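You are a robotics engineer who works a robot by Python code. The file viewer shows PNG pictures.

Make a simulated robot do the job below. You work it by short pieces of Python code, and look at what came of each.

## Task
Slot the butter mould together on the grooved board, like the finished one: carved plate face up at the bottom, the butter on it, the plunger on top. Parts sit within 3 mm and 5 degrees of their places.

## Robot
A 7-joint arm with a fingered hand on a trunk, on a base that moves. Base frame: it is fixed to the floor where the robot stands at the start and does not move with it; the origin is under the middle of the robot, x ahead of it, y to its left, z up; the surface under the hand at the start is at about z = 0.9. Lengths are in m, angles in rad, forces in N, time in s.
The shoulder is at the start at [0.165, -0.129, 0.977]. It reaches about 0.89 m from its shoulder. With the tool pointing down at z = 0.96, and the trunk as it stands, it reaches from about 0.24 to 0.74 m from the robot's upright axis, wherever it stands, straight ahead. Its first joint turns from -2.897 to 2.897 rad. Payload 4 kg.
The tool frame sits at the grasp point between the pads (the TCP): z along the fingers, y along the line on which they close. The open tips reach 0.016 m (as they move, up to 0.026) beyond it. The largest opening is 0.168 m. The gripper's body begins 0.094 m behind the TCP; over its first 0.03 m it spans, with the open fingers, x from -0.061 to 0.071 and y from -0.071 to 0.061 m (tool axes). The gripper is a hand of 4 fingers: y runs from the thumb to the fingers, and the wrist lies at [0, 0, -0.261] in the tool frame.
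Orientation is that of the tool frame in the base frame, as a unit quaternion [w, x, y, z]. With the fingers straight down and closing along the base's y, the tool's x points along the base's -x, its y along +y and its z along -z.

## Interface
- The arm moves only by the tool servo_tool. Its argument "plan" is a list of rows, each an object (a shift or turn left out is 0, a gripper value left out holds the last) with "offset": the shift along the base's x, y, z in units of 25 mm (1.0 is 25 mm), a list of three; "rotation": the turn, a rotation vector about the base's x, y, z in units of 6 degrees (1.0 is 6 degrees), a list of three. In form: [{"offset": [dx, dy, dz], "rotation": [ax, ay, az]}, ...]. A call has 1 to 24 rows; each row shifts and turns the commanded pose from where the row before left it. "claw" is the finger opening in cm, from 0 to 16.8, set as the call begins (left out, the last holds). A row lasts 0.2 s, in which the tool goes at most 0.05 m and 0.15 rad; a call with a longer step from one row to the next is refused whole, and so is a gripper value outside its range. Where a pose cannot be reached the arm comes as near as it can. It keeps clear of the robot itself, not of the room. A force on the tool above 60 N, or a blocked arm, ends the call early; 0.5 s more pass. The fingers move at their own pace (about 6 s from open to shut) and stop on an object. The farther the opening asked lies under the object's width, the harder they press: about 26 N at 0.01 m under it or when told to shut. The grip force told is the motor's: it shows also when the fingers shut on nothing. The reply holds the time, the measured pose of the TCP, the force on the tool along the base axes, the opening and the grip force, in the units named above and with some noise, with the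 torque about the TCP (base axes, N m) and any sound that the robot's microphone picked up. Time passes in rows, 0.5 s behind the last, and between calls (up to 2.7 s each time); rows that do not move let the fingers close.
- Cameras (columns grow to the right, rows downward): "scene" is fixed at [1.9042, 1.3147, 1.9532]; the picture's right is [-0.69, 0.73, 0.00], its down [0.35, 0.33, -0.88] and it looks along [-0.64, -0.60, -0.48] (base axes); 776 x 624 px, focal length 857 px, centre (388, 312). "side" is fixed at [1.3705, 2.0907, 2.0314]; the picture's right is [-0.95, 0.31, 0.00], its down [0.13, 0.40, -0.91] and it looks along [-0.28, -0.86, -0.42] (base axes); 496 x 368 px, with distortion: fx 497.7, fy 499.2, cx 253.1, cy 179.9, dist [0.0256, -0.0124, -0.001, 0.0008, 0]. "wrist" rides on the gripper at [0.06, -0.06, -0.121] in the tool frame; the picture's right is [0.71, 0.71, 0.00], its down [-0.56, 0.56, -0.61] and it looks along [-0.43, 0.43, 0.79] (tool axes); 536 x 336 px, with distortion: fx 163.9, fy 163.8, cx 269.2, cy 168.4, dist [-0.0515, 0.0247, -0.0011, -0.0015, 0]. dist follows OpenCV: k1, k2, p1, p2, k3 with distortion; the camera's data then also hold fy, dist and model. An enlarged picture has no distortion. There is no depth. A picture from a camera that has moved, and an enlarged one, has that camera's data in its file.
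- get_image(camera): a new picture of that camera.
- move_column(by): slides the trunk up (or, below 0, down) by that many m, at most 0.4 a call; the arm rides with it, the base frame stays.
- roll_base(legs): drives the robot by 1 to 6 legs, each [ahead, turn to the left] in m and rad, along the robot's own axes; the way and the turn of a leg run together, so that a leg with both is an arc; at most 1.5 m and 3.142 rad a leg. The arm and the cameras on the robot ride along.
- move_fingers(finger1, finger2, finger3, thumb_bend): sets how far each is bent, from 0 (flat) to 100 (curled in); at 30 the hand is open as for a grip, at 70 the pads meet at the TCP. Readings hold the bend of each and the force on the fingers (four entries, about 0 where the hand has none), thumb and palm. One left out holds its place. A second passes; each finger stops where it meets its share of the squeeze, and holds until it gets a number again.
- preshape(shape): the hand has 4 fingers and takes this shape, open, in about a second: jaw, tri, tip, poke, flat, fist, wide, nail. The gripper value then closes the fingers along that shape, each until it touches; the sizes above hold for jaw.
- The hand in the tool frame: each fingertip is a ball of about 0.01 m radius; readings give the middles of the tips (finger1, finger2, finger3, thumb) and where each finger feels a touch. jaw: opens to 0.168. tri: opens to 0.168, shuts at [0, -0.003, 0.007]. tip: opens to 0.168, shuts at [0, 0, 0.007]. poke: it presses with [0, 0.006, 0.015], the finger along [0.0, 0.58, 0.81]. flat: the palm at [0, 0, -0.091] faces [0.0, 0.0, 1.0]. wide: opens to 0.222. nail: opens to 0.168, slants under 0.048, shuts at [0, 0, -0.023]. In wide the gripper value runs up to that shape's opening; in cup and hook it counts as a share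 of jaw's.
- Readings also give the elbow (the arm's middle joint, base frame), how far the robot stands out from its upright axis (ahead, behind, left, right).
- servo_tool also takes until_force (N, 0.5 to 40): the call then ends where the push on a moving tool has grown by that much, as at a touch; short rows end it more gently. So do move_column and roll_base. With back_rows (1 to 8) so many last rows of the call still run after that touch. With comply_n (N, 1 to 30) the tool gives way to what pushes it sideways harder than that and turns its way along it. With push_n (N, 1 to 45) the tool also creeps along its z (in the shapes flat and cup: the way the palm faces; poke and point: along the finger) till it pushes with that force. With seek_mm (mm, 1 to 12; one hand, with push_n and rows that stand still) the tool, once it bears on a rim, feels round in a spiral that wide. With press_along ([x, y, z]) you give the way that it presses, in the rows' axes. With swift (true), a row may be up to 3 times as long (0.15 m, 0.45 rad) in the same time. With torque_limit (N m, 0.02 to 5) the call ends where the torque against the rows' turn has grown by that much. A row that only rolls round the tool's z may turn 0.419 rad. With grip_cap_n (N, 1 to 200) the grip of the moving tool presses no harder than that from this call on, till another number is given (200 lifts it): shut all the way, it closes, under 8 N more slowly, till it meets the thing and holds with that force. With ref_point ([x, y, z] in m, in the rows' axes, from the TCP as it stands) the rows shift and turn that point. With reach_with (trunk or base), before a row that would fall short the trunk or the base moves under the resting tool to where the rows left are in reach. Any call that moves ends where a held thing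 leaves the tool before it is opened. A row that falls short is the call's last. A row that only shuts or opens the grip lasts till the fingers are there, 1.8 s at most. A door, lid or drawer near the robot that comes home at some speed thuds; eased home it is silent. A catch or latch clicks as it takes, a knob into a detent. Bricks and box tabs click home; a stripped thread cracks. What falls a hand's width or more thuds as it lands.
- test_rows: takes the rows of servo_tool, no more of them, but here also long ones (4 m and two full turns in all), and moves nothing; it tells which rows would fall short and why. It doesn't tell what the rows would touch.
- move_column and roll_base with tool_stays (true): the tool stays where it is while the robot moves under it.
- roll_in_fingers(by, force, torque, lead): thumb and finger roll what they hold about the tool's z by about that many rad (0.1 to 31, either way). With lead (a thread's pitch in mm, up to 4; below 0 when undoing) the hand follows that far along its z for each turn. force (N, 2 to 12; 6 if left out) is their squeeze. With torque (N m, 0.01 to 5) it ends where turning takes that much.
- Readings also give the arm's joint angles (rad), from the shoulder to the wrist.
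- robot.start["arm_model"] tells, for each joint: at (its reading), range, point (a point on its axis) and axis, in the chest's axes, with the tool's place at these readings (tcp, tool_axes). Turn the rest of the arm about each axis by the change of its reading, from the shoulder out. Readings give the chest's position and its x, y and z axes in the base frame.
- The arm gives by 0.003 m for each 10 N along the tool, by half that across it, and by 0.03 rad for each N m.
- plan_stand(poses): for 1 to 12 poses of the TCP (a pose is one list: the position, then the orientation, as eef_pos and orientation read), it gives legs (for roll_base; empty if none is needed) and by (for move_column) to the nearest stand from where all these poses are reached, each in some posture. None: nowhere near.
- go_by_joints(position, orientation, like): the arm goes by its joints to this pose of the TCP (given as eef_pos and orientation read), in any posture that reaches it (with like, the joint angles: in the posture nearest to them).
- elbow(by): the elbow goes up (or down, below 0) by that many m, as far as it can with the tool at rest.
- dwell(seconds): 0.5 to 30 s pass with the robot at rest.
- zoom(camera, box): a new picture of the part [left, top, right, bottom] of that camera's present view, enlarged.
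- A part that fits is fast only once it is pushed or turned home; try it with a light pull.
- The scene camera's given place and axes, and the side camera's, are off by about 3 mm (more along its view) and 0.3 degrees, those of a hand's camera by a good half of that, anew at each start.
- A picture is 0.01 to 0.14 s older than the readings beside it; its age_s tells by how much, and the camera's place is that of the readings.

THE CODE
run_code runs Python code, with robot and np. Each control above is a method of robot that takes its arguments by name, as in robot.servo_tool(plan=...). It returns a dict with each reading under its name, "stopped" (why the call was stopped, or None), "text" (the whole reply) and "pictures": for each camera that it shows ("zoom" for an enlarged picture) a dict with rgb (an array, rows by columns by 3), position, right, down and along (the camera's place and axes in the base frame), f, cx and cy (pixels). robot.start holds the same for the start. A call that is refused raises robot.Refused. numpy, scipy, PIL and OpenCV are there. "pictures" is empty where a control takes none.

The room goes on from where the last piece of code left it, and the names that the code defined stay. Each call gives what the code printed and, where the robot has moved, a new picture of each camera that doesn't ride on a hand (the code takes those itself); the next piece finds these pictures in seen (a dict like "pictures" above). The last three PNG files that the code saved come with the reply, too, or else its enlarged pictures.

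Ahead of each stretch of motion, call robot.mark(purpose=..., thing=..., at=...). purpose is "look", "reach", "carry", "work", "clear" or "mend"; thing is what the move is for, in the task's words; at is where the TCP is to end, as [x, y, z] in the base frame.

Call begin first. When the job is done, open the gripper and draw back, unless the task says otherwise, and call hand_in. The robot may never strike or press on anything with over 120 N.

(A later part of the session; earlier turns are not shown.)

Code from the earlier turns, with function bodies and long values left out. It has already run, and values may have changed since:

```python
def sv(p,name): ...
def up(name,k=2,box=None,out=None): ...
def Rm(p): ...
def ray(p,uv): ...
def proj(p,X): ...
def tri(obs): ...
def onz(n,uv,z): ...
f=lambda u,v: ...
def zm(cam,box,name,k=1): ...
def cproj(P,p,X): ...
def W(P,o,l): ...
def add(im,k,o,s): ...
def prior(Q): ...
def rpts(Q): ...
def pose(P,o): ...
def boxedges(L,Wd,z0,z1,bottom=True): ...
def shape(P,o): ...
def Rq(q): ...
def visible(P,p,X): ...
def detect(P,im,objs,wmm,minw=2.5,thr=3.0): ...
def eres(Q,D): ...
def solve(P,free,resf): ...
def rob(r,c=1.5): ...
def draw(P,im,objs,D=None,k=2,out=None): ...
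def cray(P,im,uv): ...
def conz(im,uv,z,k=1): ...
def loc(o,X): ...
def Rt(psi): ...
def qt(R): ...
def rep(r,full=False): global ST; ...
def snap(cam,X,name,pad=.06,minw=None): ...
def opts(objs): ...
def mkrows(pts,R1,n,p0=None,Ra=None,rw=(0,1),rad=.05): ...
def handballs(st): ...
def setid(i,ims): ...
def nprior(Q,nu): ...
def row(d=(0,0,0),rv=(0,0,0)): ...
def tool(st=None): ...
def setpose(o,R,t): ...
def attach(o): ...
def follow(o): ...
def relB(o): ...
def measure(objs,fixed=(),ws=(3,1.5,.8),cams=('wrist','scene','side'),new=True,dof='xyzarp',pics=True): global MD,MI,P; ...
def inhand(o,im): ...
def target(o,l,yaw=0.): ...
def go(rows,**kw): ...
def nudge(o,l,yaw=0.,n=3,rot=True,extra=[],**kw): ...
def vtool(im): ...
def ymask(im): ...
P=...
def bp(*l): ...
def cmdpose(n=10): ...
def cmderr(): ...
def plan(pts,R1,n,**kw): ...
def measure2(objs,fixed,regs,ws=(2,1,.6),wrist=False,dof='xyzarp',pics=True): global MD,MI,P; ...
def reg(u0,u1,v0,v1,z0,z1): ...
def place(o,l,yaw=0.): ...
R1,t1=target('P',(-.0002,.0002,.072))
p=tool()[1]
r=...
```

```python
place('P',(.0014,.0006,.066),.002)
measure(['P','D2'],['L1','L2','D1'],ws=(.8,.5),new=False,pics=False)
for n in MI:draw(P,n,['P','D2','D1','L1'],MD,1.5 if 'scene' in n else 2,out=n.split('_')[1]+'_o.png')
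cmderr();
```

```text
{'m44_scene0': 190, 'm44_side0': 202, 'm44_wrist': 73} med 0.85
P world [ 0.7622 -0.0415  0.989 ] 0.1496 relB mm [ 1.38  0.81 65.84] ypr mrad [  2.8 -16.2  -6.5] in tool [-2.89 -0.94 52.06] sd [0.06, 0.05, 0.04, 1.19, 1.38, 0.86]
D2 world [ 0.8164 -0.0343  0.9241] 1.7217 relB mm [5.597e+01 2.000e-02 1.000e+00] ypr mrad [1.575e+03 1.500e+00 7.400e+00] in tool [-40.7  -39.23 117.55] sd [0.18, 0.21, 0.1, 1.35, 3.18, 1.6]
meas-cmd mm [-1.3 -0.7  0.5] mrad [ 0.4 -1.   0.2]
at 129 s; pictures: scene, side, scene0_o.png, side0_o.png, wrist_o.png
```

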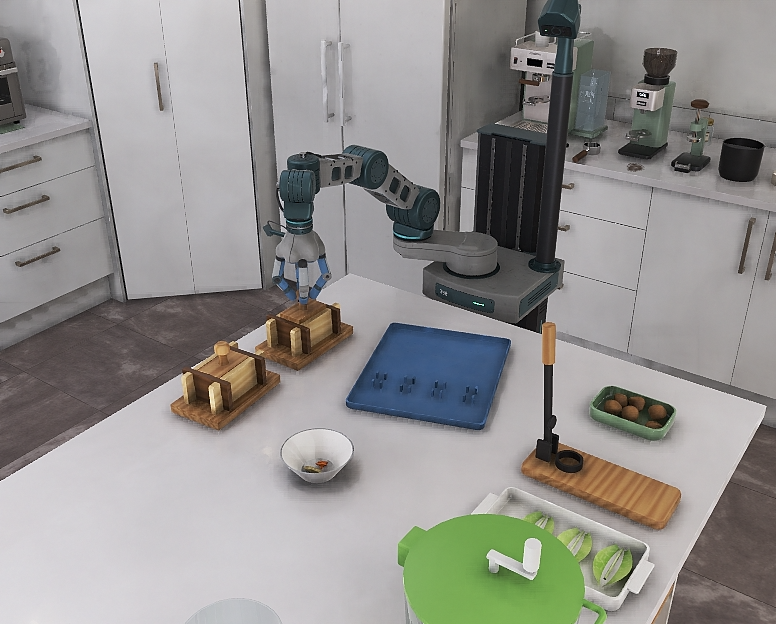

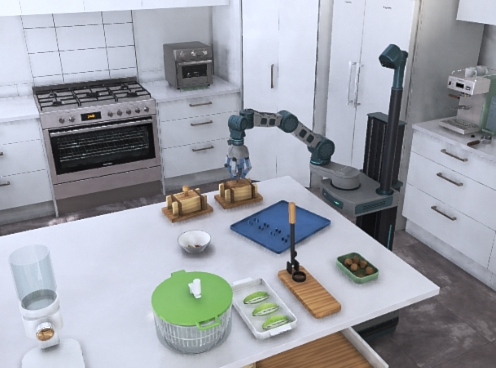

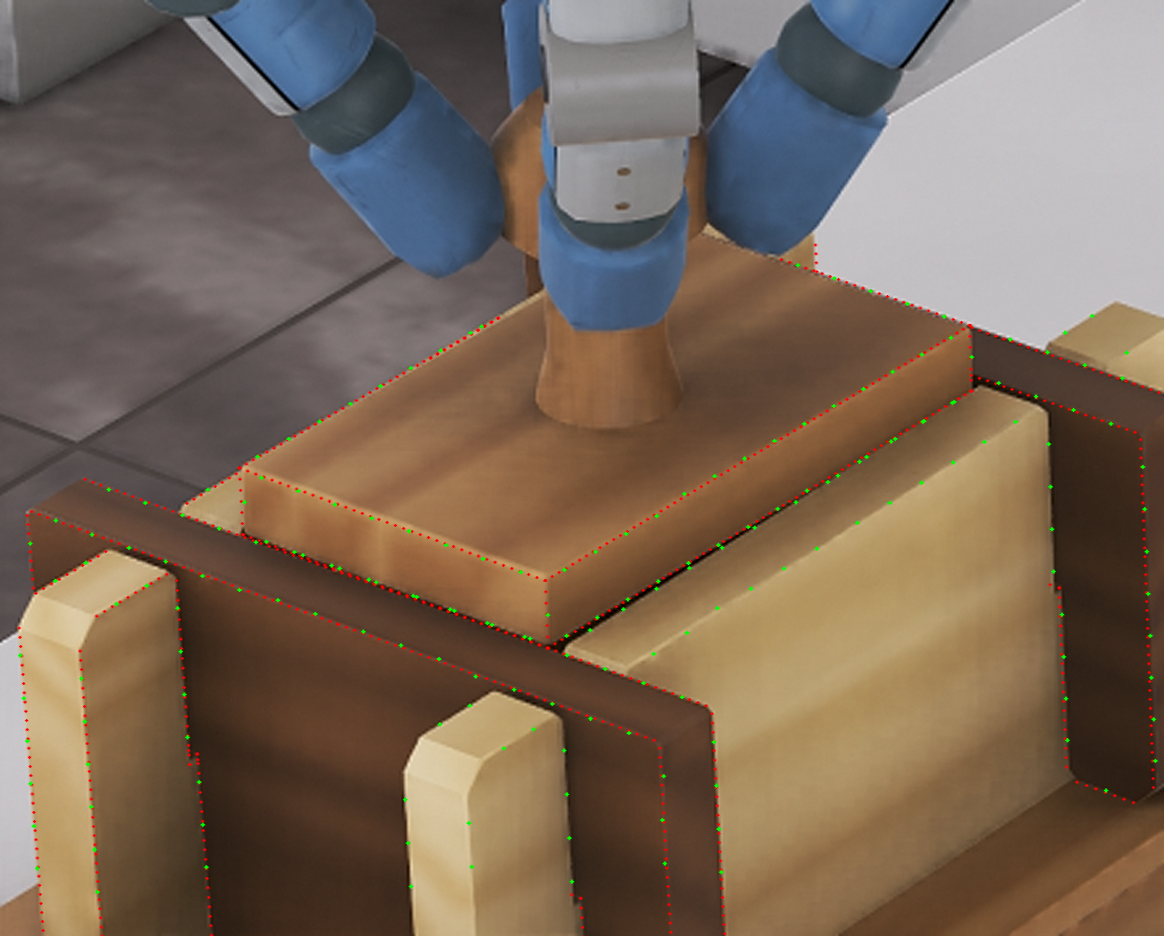

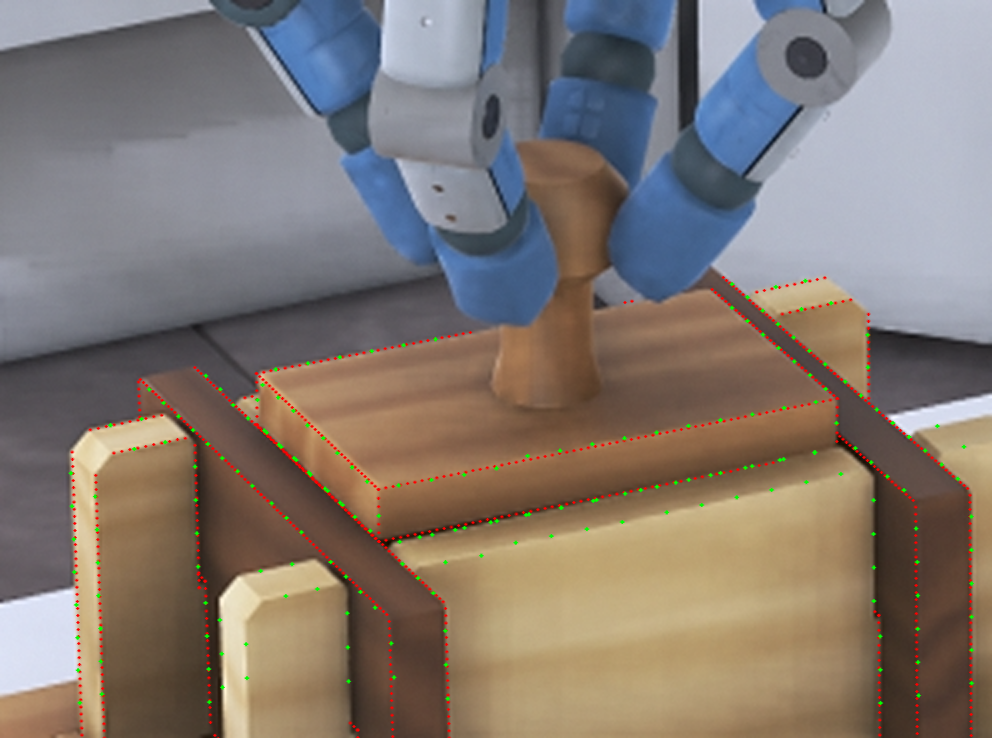

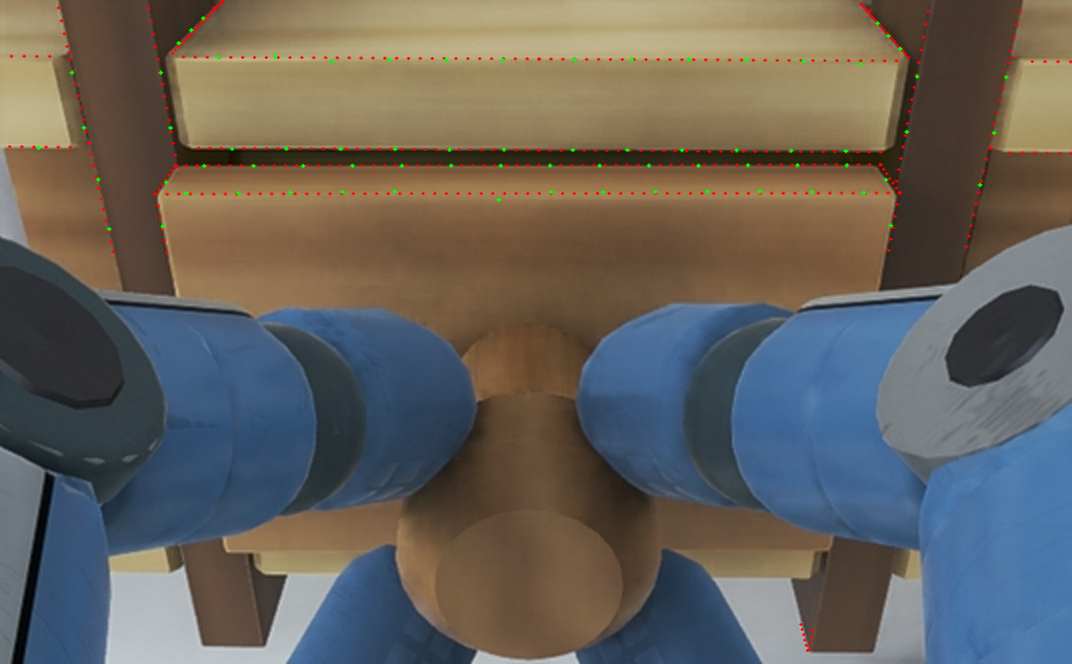

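```python
Rb,tb=pose(P,'B')
robot.mark(purpose='mend',thing='plunger',at=list(tool()[1]+Rb@[-.0012,-.0004,.001]))
r=rep(robot.servo_tool(plan=[row(Rb@[-.0003,-.0001,.0008]),row(Rb@[-.0009,-.0003,.0002])]))
place('P',(-.0001,.0005,.0665),.002)
measure2(['P'],['L1','L2','D1','D2'],[reg(-.065,.065,-.045,.045,.06,.085)],ws=(1,.6),wrist=True)
```

```text
t 130.1 pos [0.7601, -0.043, 1.0405] psi,ty,tx [ 0.9309 -0.0089  0.    ] F [-0.4, -0.6, -0.5] T [0.03, 0.03, 0.01] w 0.0284 gf 13.8 ff [11.9, 13.2, 14.2, 0.0, 13.2, 0.0] stop None
{'m45_scene0': 188, 'm45_side0': 206, 'm45_wrist': 70} med 0.71
P world [ 0.7612 -0.0421  0.9893] 0.1485 relB mm [ 0.22  0.35 66.2 ] ypr mrad [ 1.8 -7.1  5.4] in tool [-1.060e+00  4.000e-02  5.117e+01] sd [0.06, 0.05, 0.04, 1.2, 1.29, 0.87]
at 130 s; pictures: scene, side, scene0_o.png, side0_o.png, wrist_o.png
```

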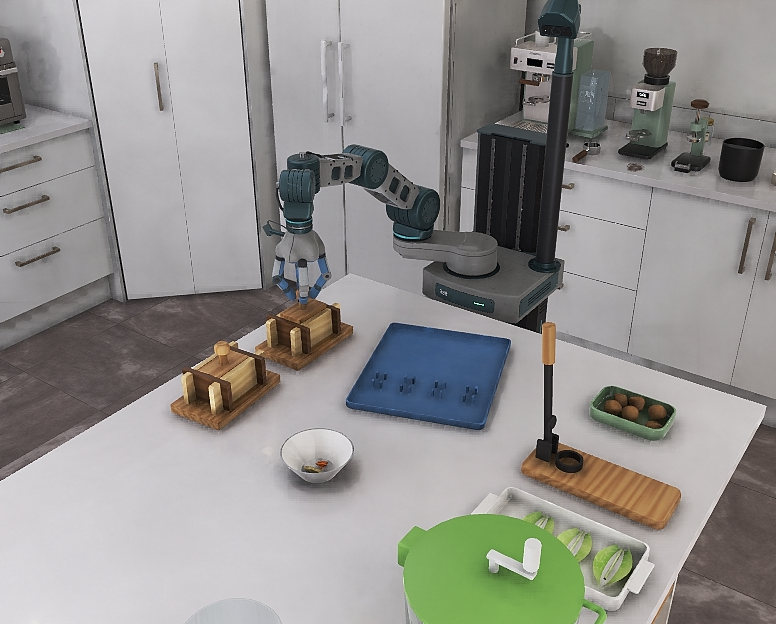

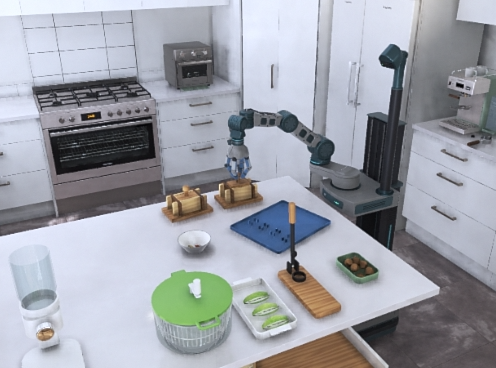

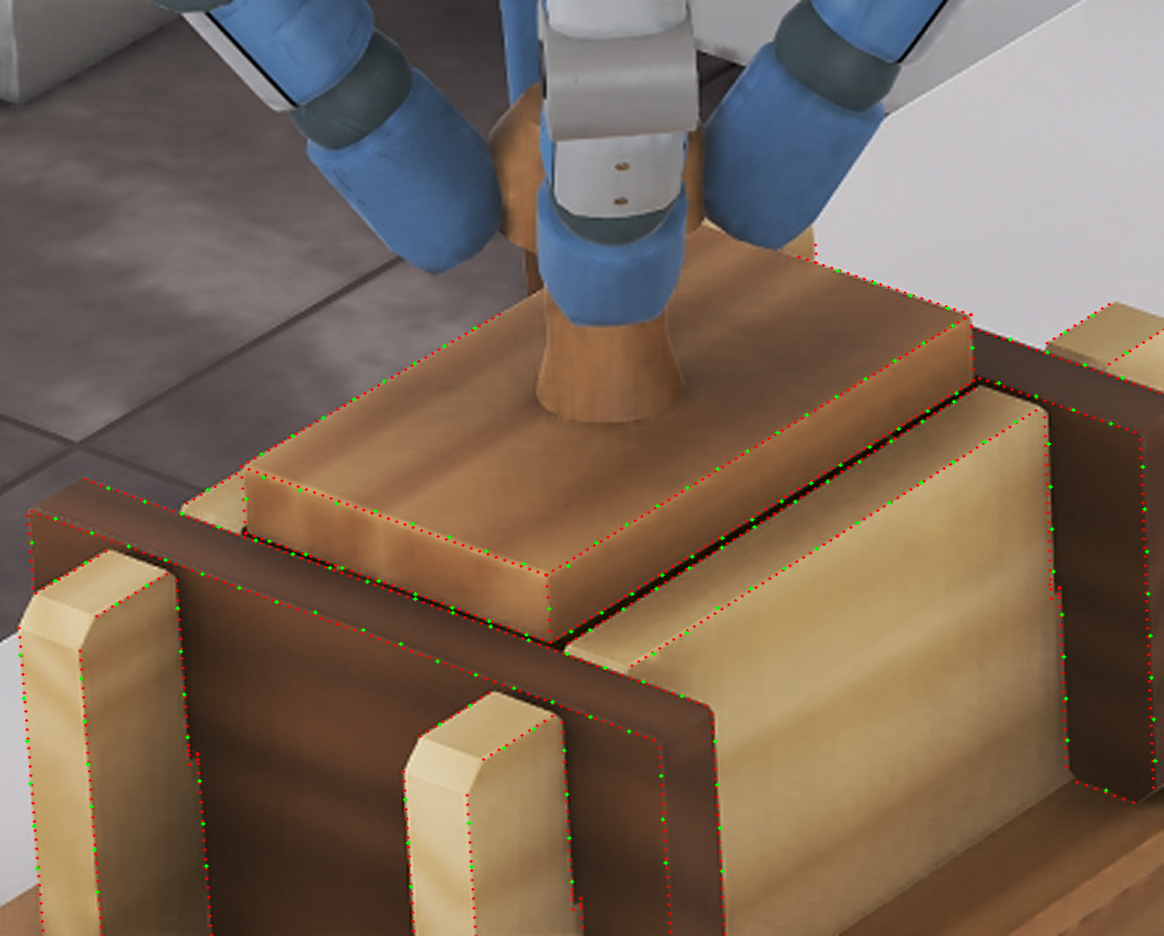

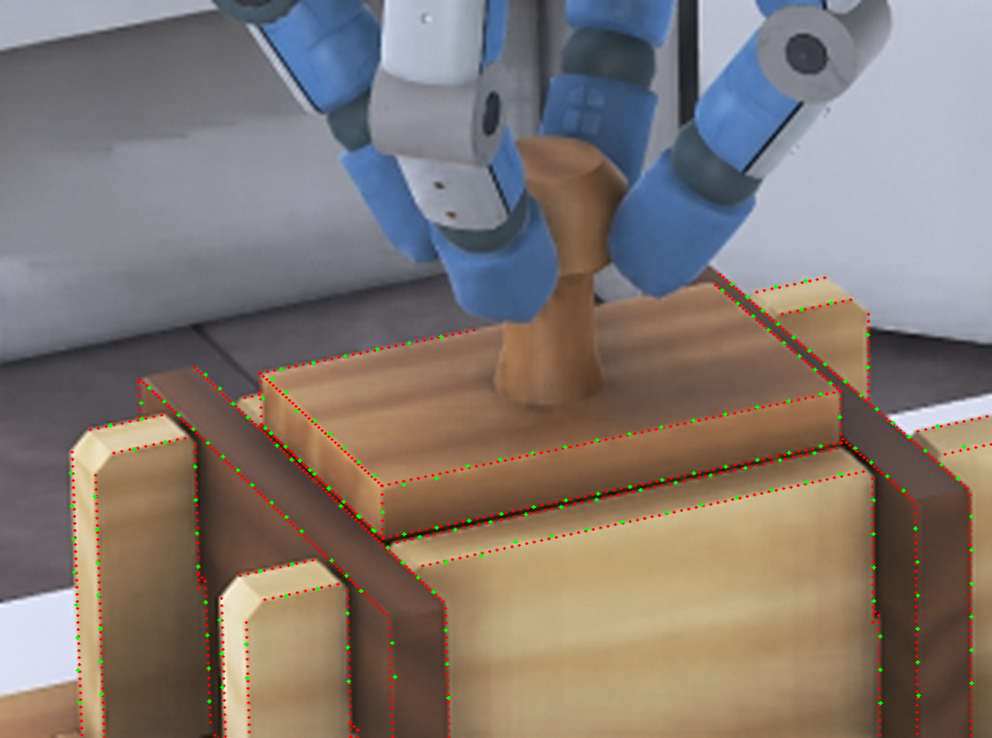

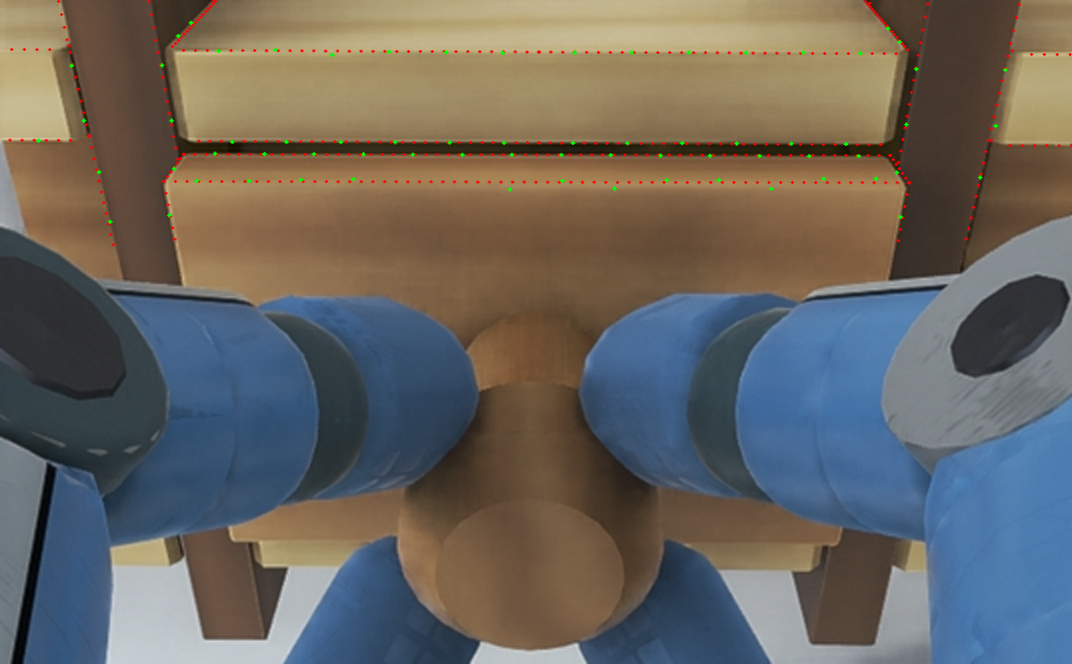

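```python
robot.mark(purpose='carry',thing='plunger',at=list(target('P',(0,0,.0545))[1]))
r=nudge('P',(-.0002,.0003,.0656),.002,n=1,rot=False,extra=[row((0,0,-z)) for z in (.001,.001,.0015,.002,.002,.0015,.001,.0008,.0007,.0006,.0006,.0005,.0005,.0005)],until_force=3);print(relB('P'))
measure2(['P'],['L1','L2','D1','D2'],[reg(-.065,.065,-.045,.045,.06,.085)],ws=(1,.6),wrist=True)
```

```text
nudge mm [-0.41 -0.11 -0.6 ] mrad [-0.  0.  0.]
t 133.2 pos [0.7592, -0.0425, 1.0297] psi,ty,tx [ 0.9309 -0.0089  0.    ] F [0.1, 0.5, 0.4] T [0.01, 0.05, 0.05] w 0.0284 gf 14.0 ff [12.2, 13.6, 14.2, 0.1, 13.3, 0.1] stop stopped in row 13: the force on the tool changed by as much as was asked; the commanded pose now lies on the row's line, as far along as the tool got
(array([-0.00059956,  0.00097449,  0.05540348]), array([ 0.00179376, -0.00710888,  0.00539252]))
{'m46_scene0': 178, 'm46_side0': 191, 'm46_wrist': 58} med 0.68
P world [ 0.7596 -0.0424  0.9776] 0.1497 relB mm [-1.34  0.28 54.43] ypr mrad [ 3.  -3.  -7.7] in tool [-5.000e-02  8.000e-02  5.214e+01] sd [0.1, 0.06, 0.05, 1.51, 1.46, 1.5]
at 133 s; pictures: scene, side, scene0_o.png, side0_o.png, wrist_o.png
```

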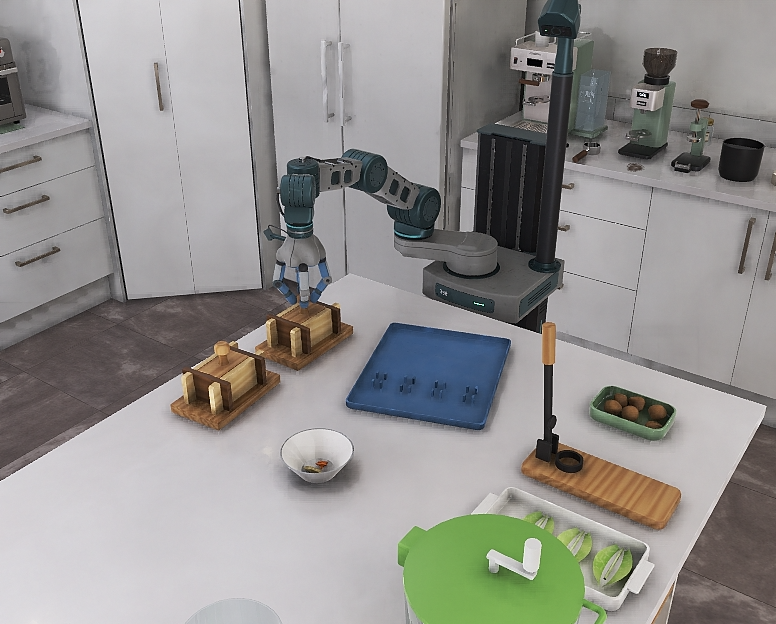

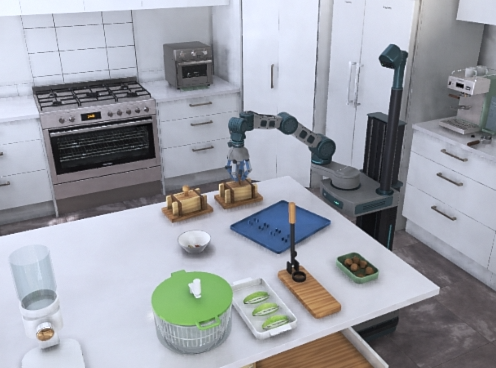

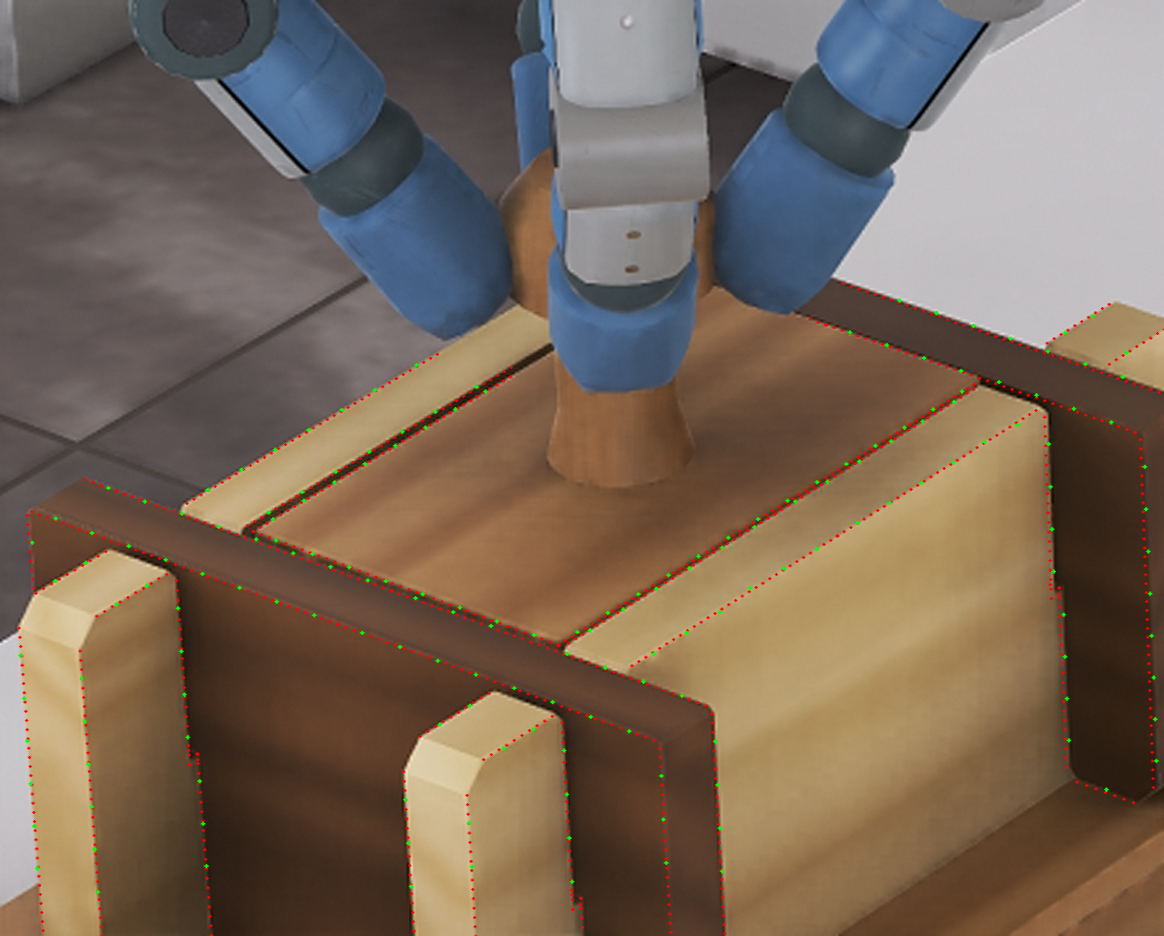

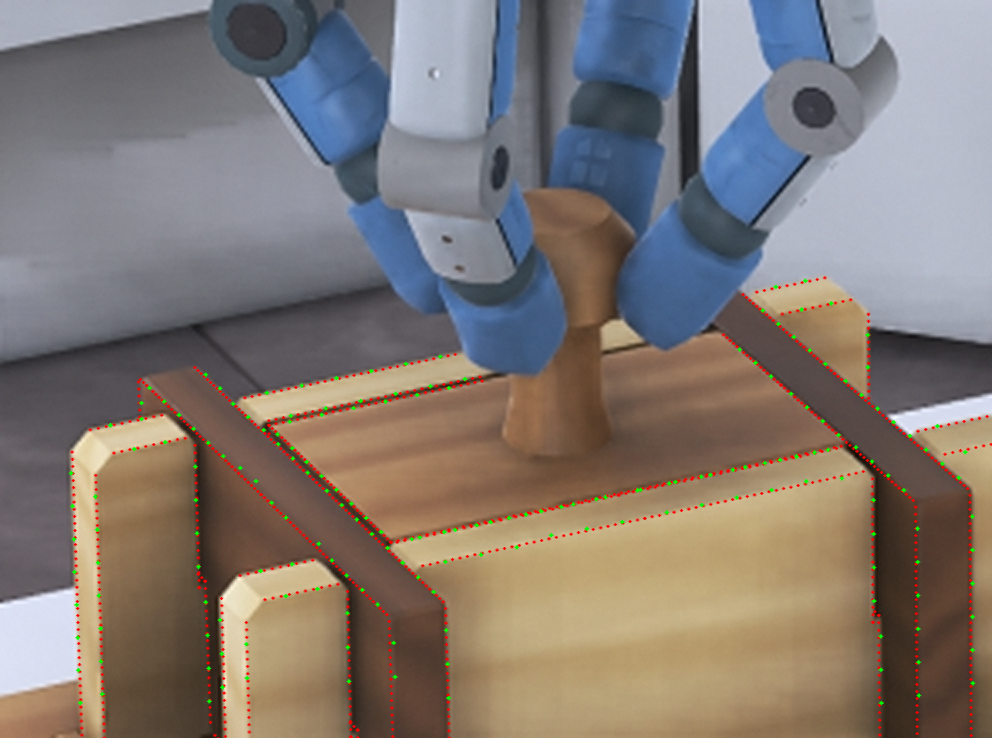

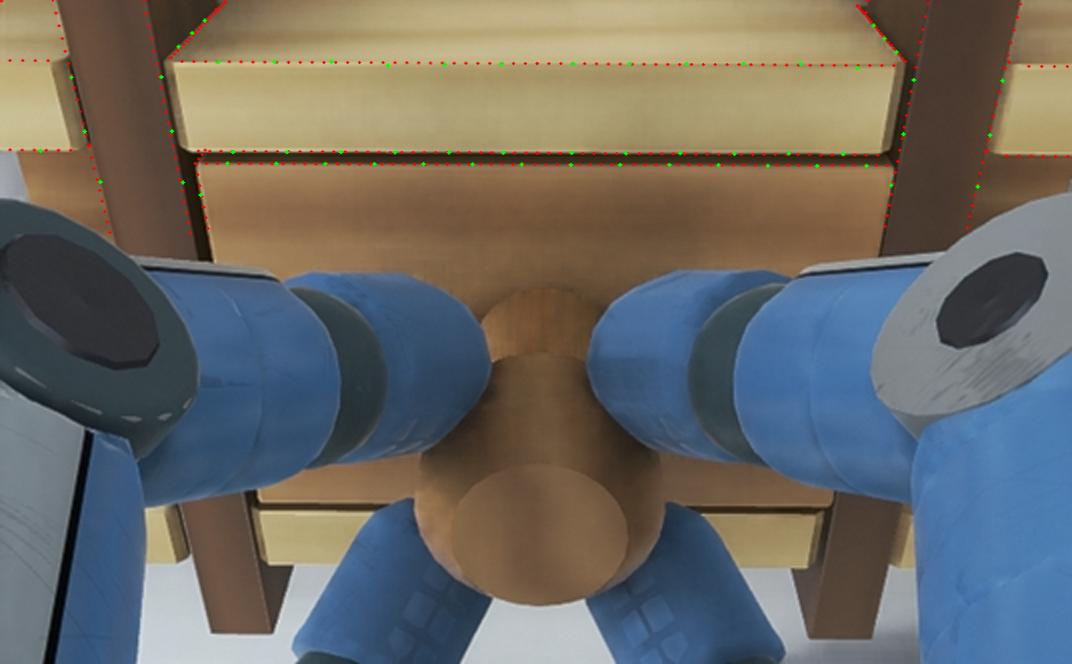

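```python
R,p=tool();t1=np.array([.66,-.05,1.15])
robot.mark(purpose='clear',thing='plunger',at=list(t1))
r=go([row((0,0,.0001))]*3+mkrows([[p[0],p[1],1.13],t1],R,10,rad=.05),claw=10)
measure(['P','D1','D2','L1','L2','B'],ws=(1,.6),cams=('scene','side'),pics=False)
zm('scene',[160,275,365,440],'final',1.5);zm('side',[155,165,275,235],'final_s',2)
snap('wrist',opts(['B','L1','L2']),'final_w');up('final_w',2)
```

```text
max step 0.026 m 0.000 rad
t 137.2 pos [0.6611, -0.0499, 1.1515] psi,ty,tx [ 9.309e-01 -1.160e-02 -9.000e-04] F [0.9, 0.5, -0.2] T [0.02, 0.0, -0.01] w 0.099 gf 0.0 ff [0.0, 0.0, 0.0, 0.1, 0.0, 0.0] stop None
{'m47_scene': 321, 'm47_side': 332} med 0.42
P world [ 0.7607 -0.041   0.9784] 0.1593 relB mm [-5.00e-02  1.62e+00  5.53e+01] ypr mrad [ 12.4  -5.6 -23.9] in tool [-65.55 -72.81 174.2 ] sd [0.18, 0.27, 0.19, 2.65, 1.81, 1.14]
D1 world [ 0.7052 -0.051   0.9244] -1.4128 relB mm [-56.35  -0.22   1.32] ypr mrad [-1559.7    -7.7   -12.7] in tool [-24.04 -33.83 227.55] sd [0.18, 0.19, 0.23, 3.26, 3.38, 3.36]
D2 world [ 0.8165 -0.0344  0.9239] 1.7198 relB mm [ 5.613e+01 -3.000e-02  7.700e-01] ypr mrad [1.5729e+03 1.4000e+00 2.3000e+00] in tool [-103.82 -113.1   229.37] sd [0.11, 0.15, 0.11, 1.18, 2.01, 1.49]
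L1 world [ 0.7666 -0.079   0.9178] 0.1496 relB mm [  0.25 -36.87  -5.29] ypr mrad [ 2.7 -1.5 -1.4] in tool [-38.2  -99.68 234.9 ] sd [0.11, 0.22, 0.12, 1.37, 2.9, 1.28]
L2 world [ 0.7556 -0.0059  0.9177] 0.1485 relB mm [ 0.12 37.06 -5.41] ypr mrad [ 1.6 -0.7 -1.1] in tool [-90.32 -47.24 234.83] sd [0.09, 0.16, 0.09, 0.6, 2.47, 0.94]
B world [ 0.7609 -0.0425  0.9231] 0.1469 relB mm [0. 0. 0.] ypr mrad [0. 0. 0.] in tool [-64.09 -73.45 229.51] sd [0.05, 0.05, 0.65]
at 137 s; pictures: scene, side, final.png, final_s.png, final_w.png
```

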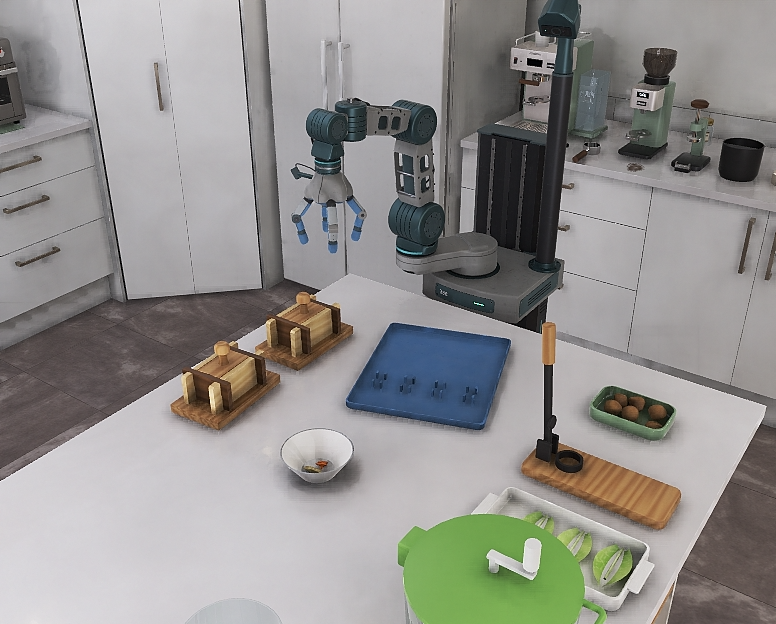

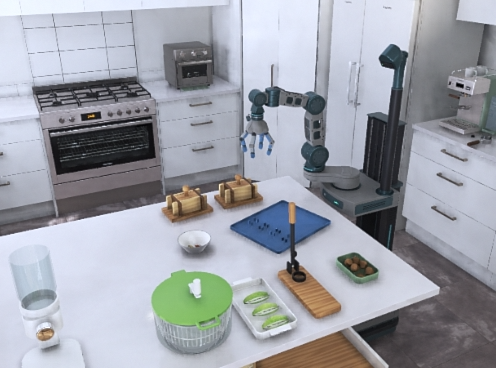

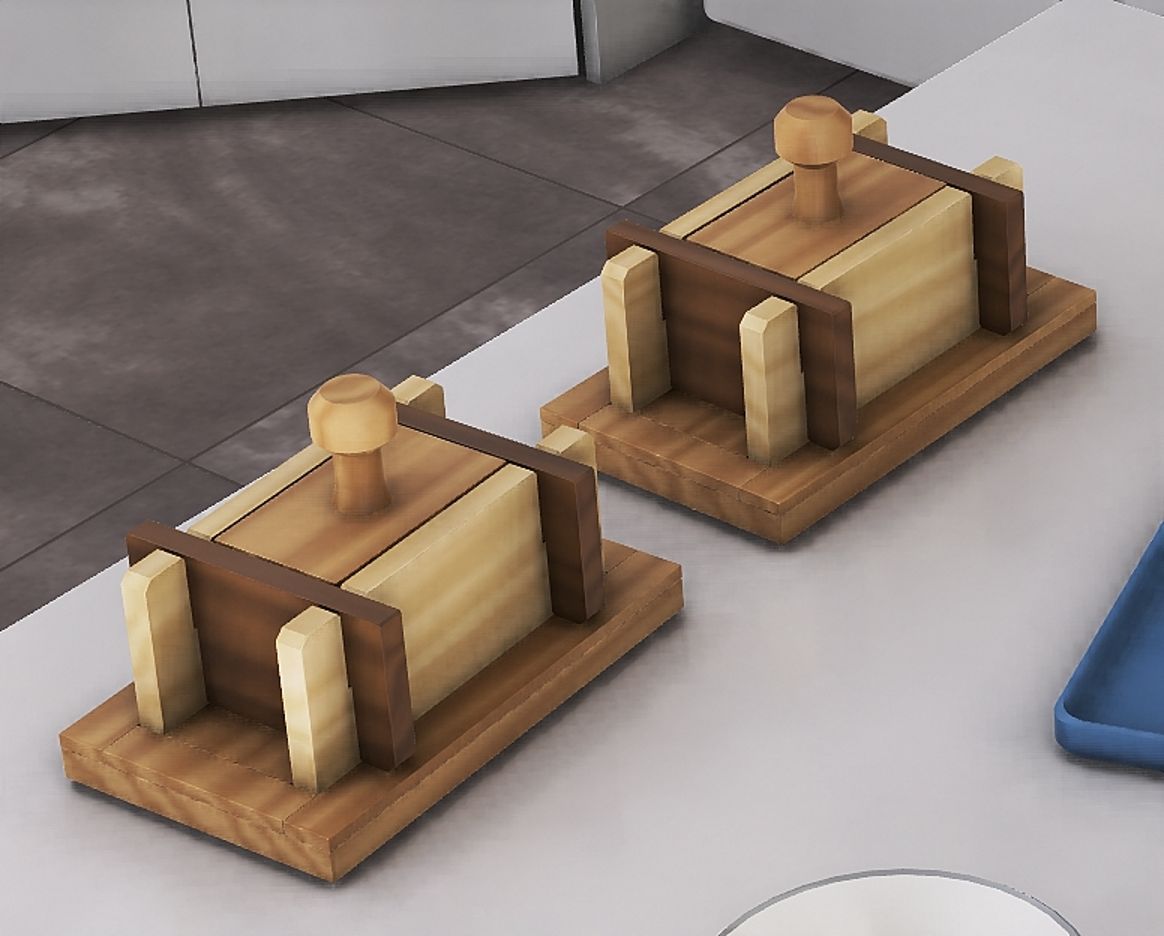

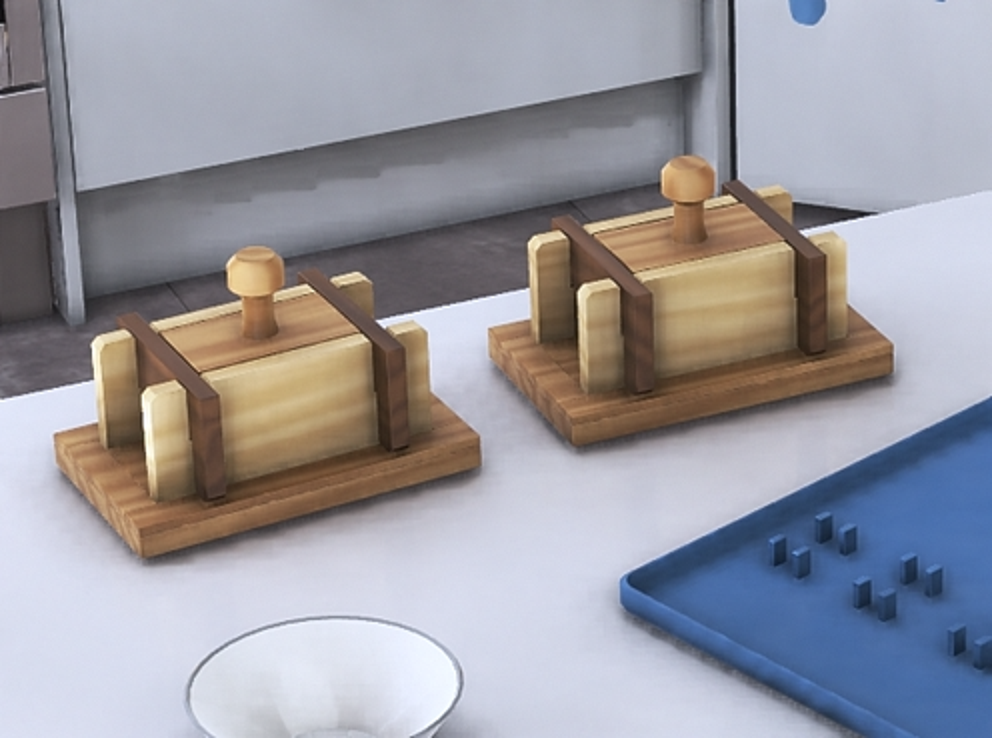

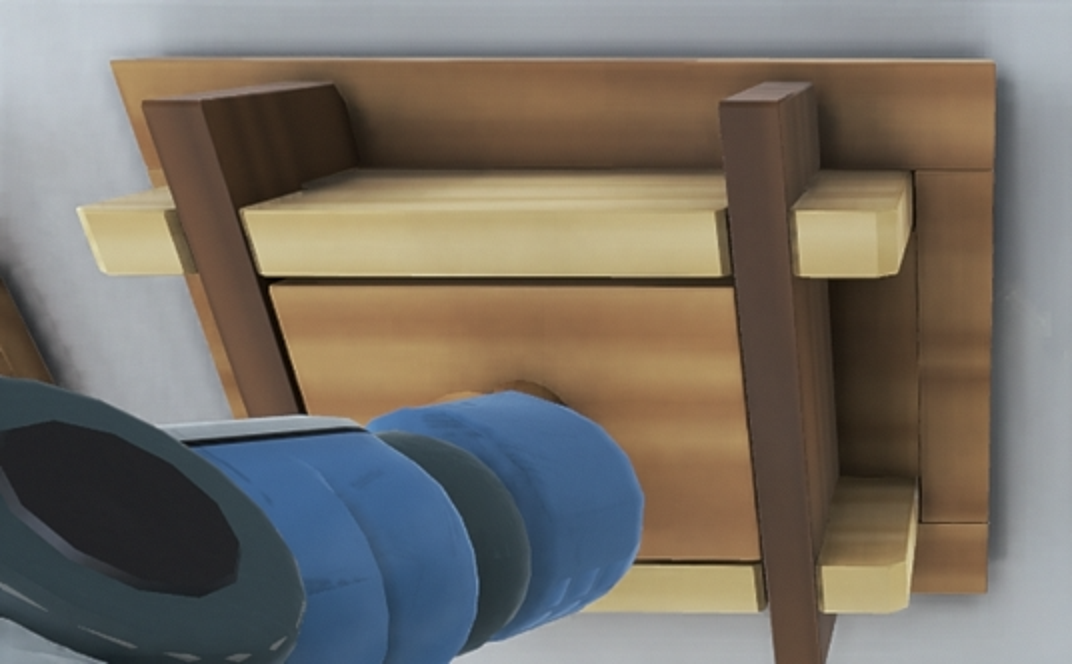

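Request:
hand_in()

```text
Handed in.
```

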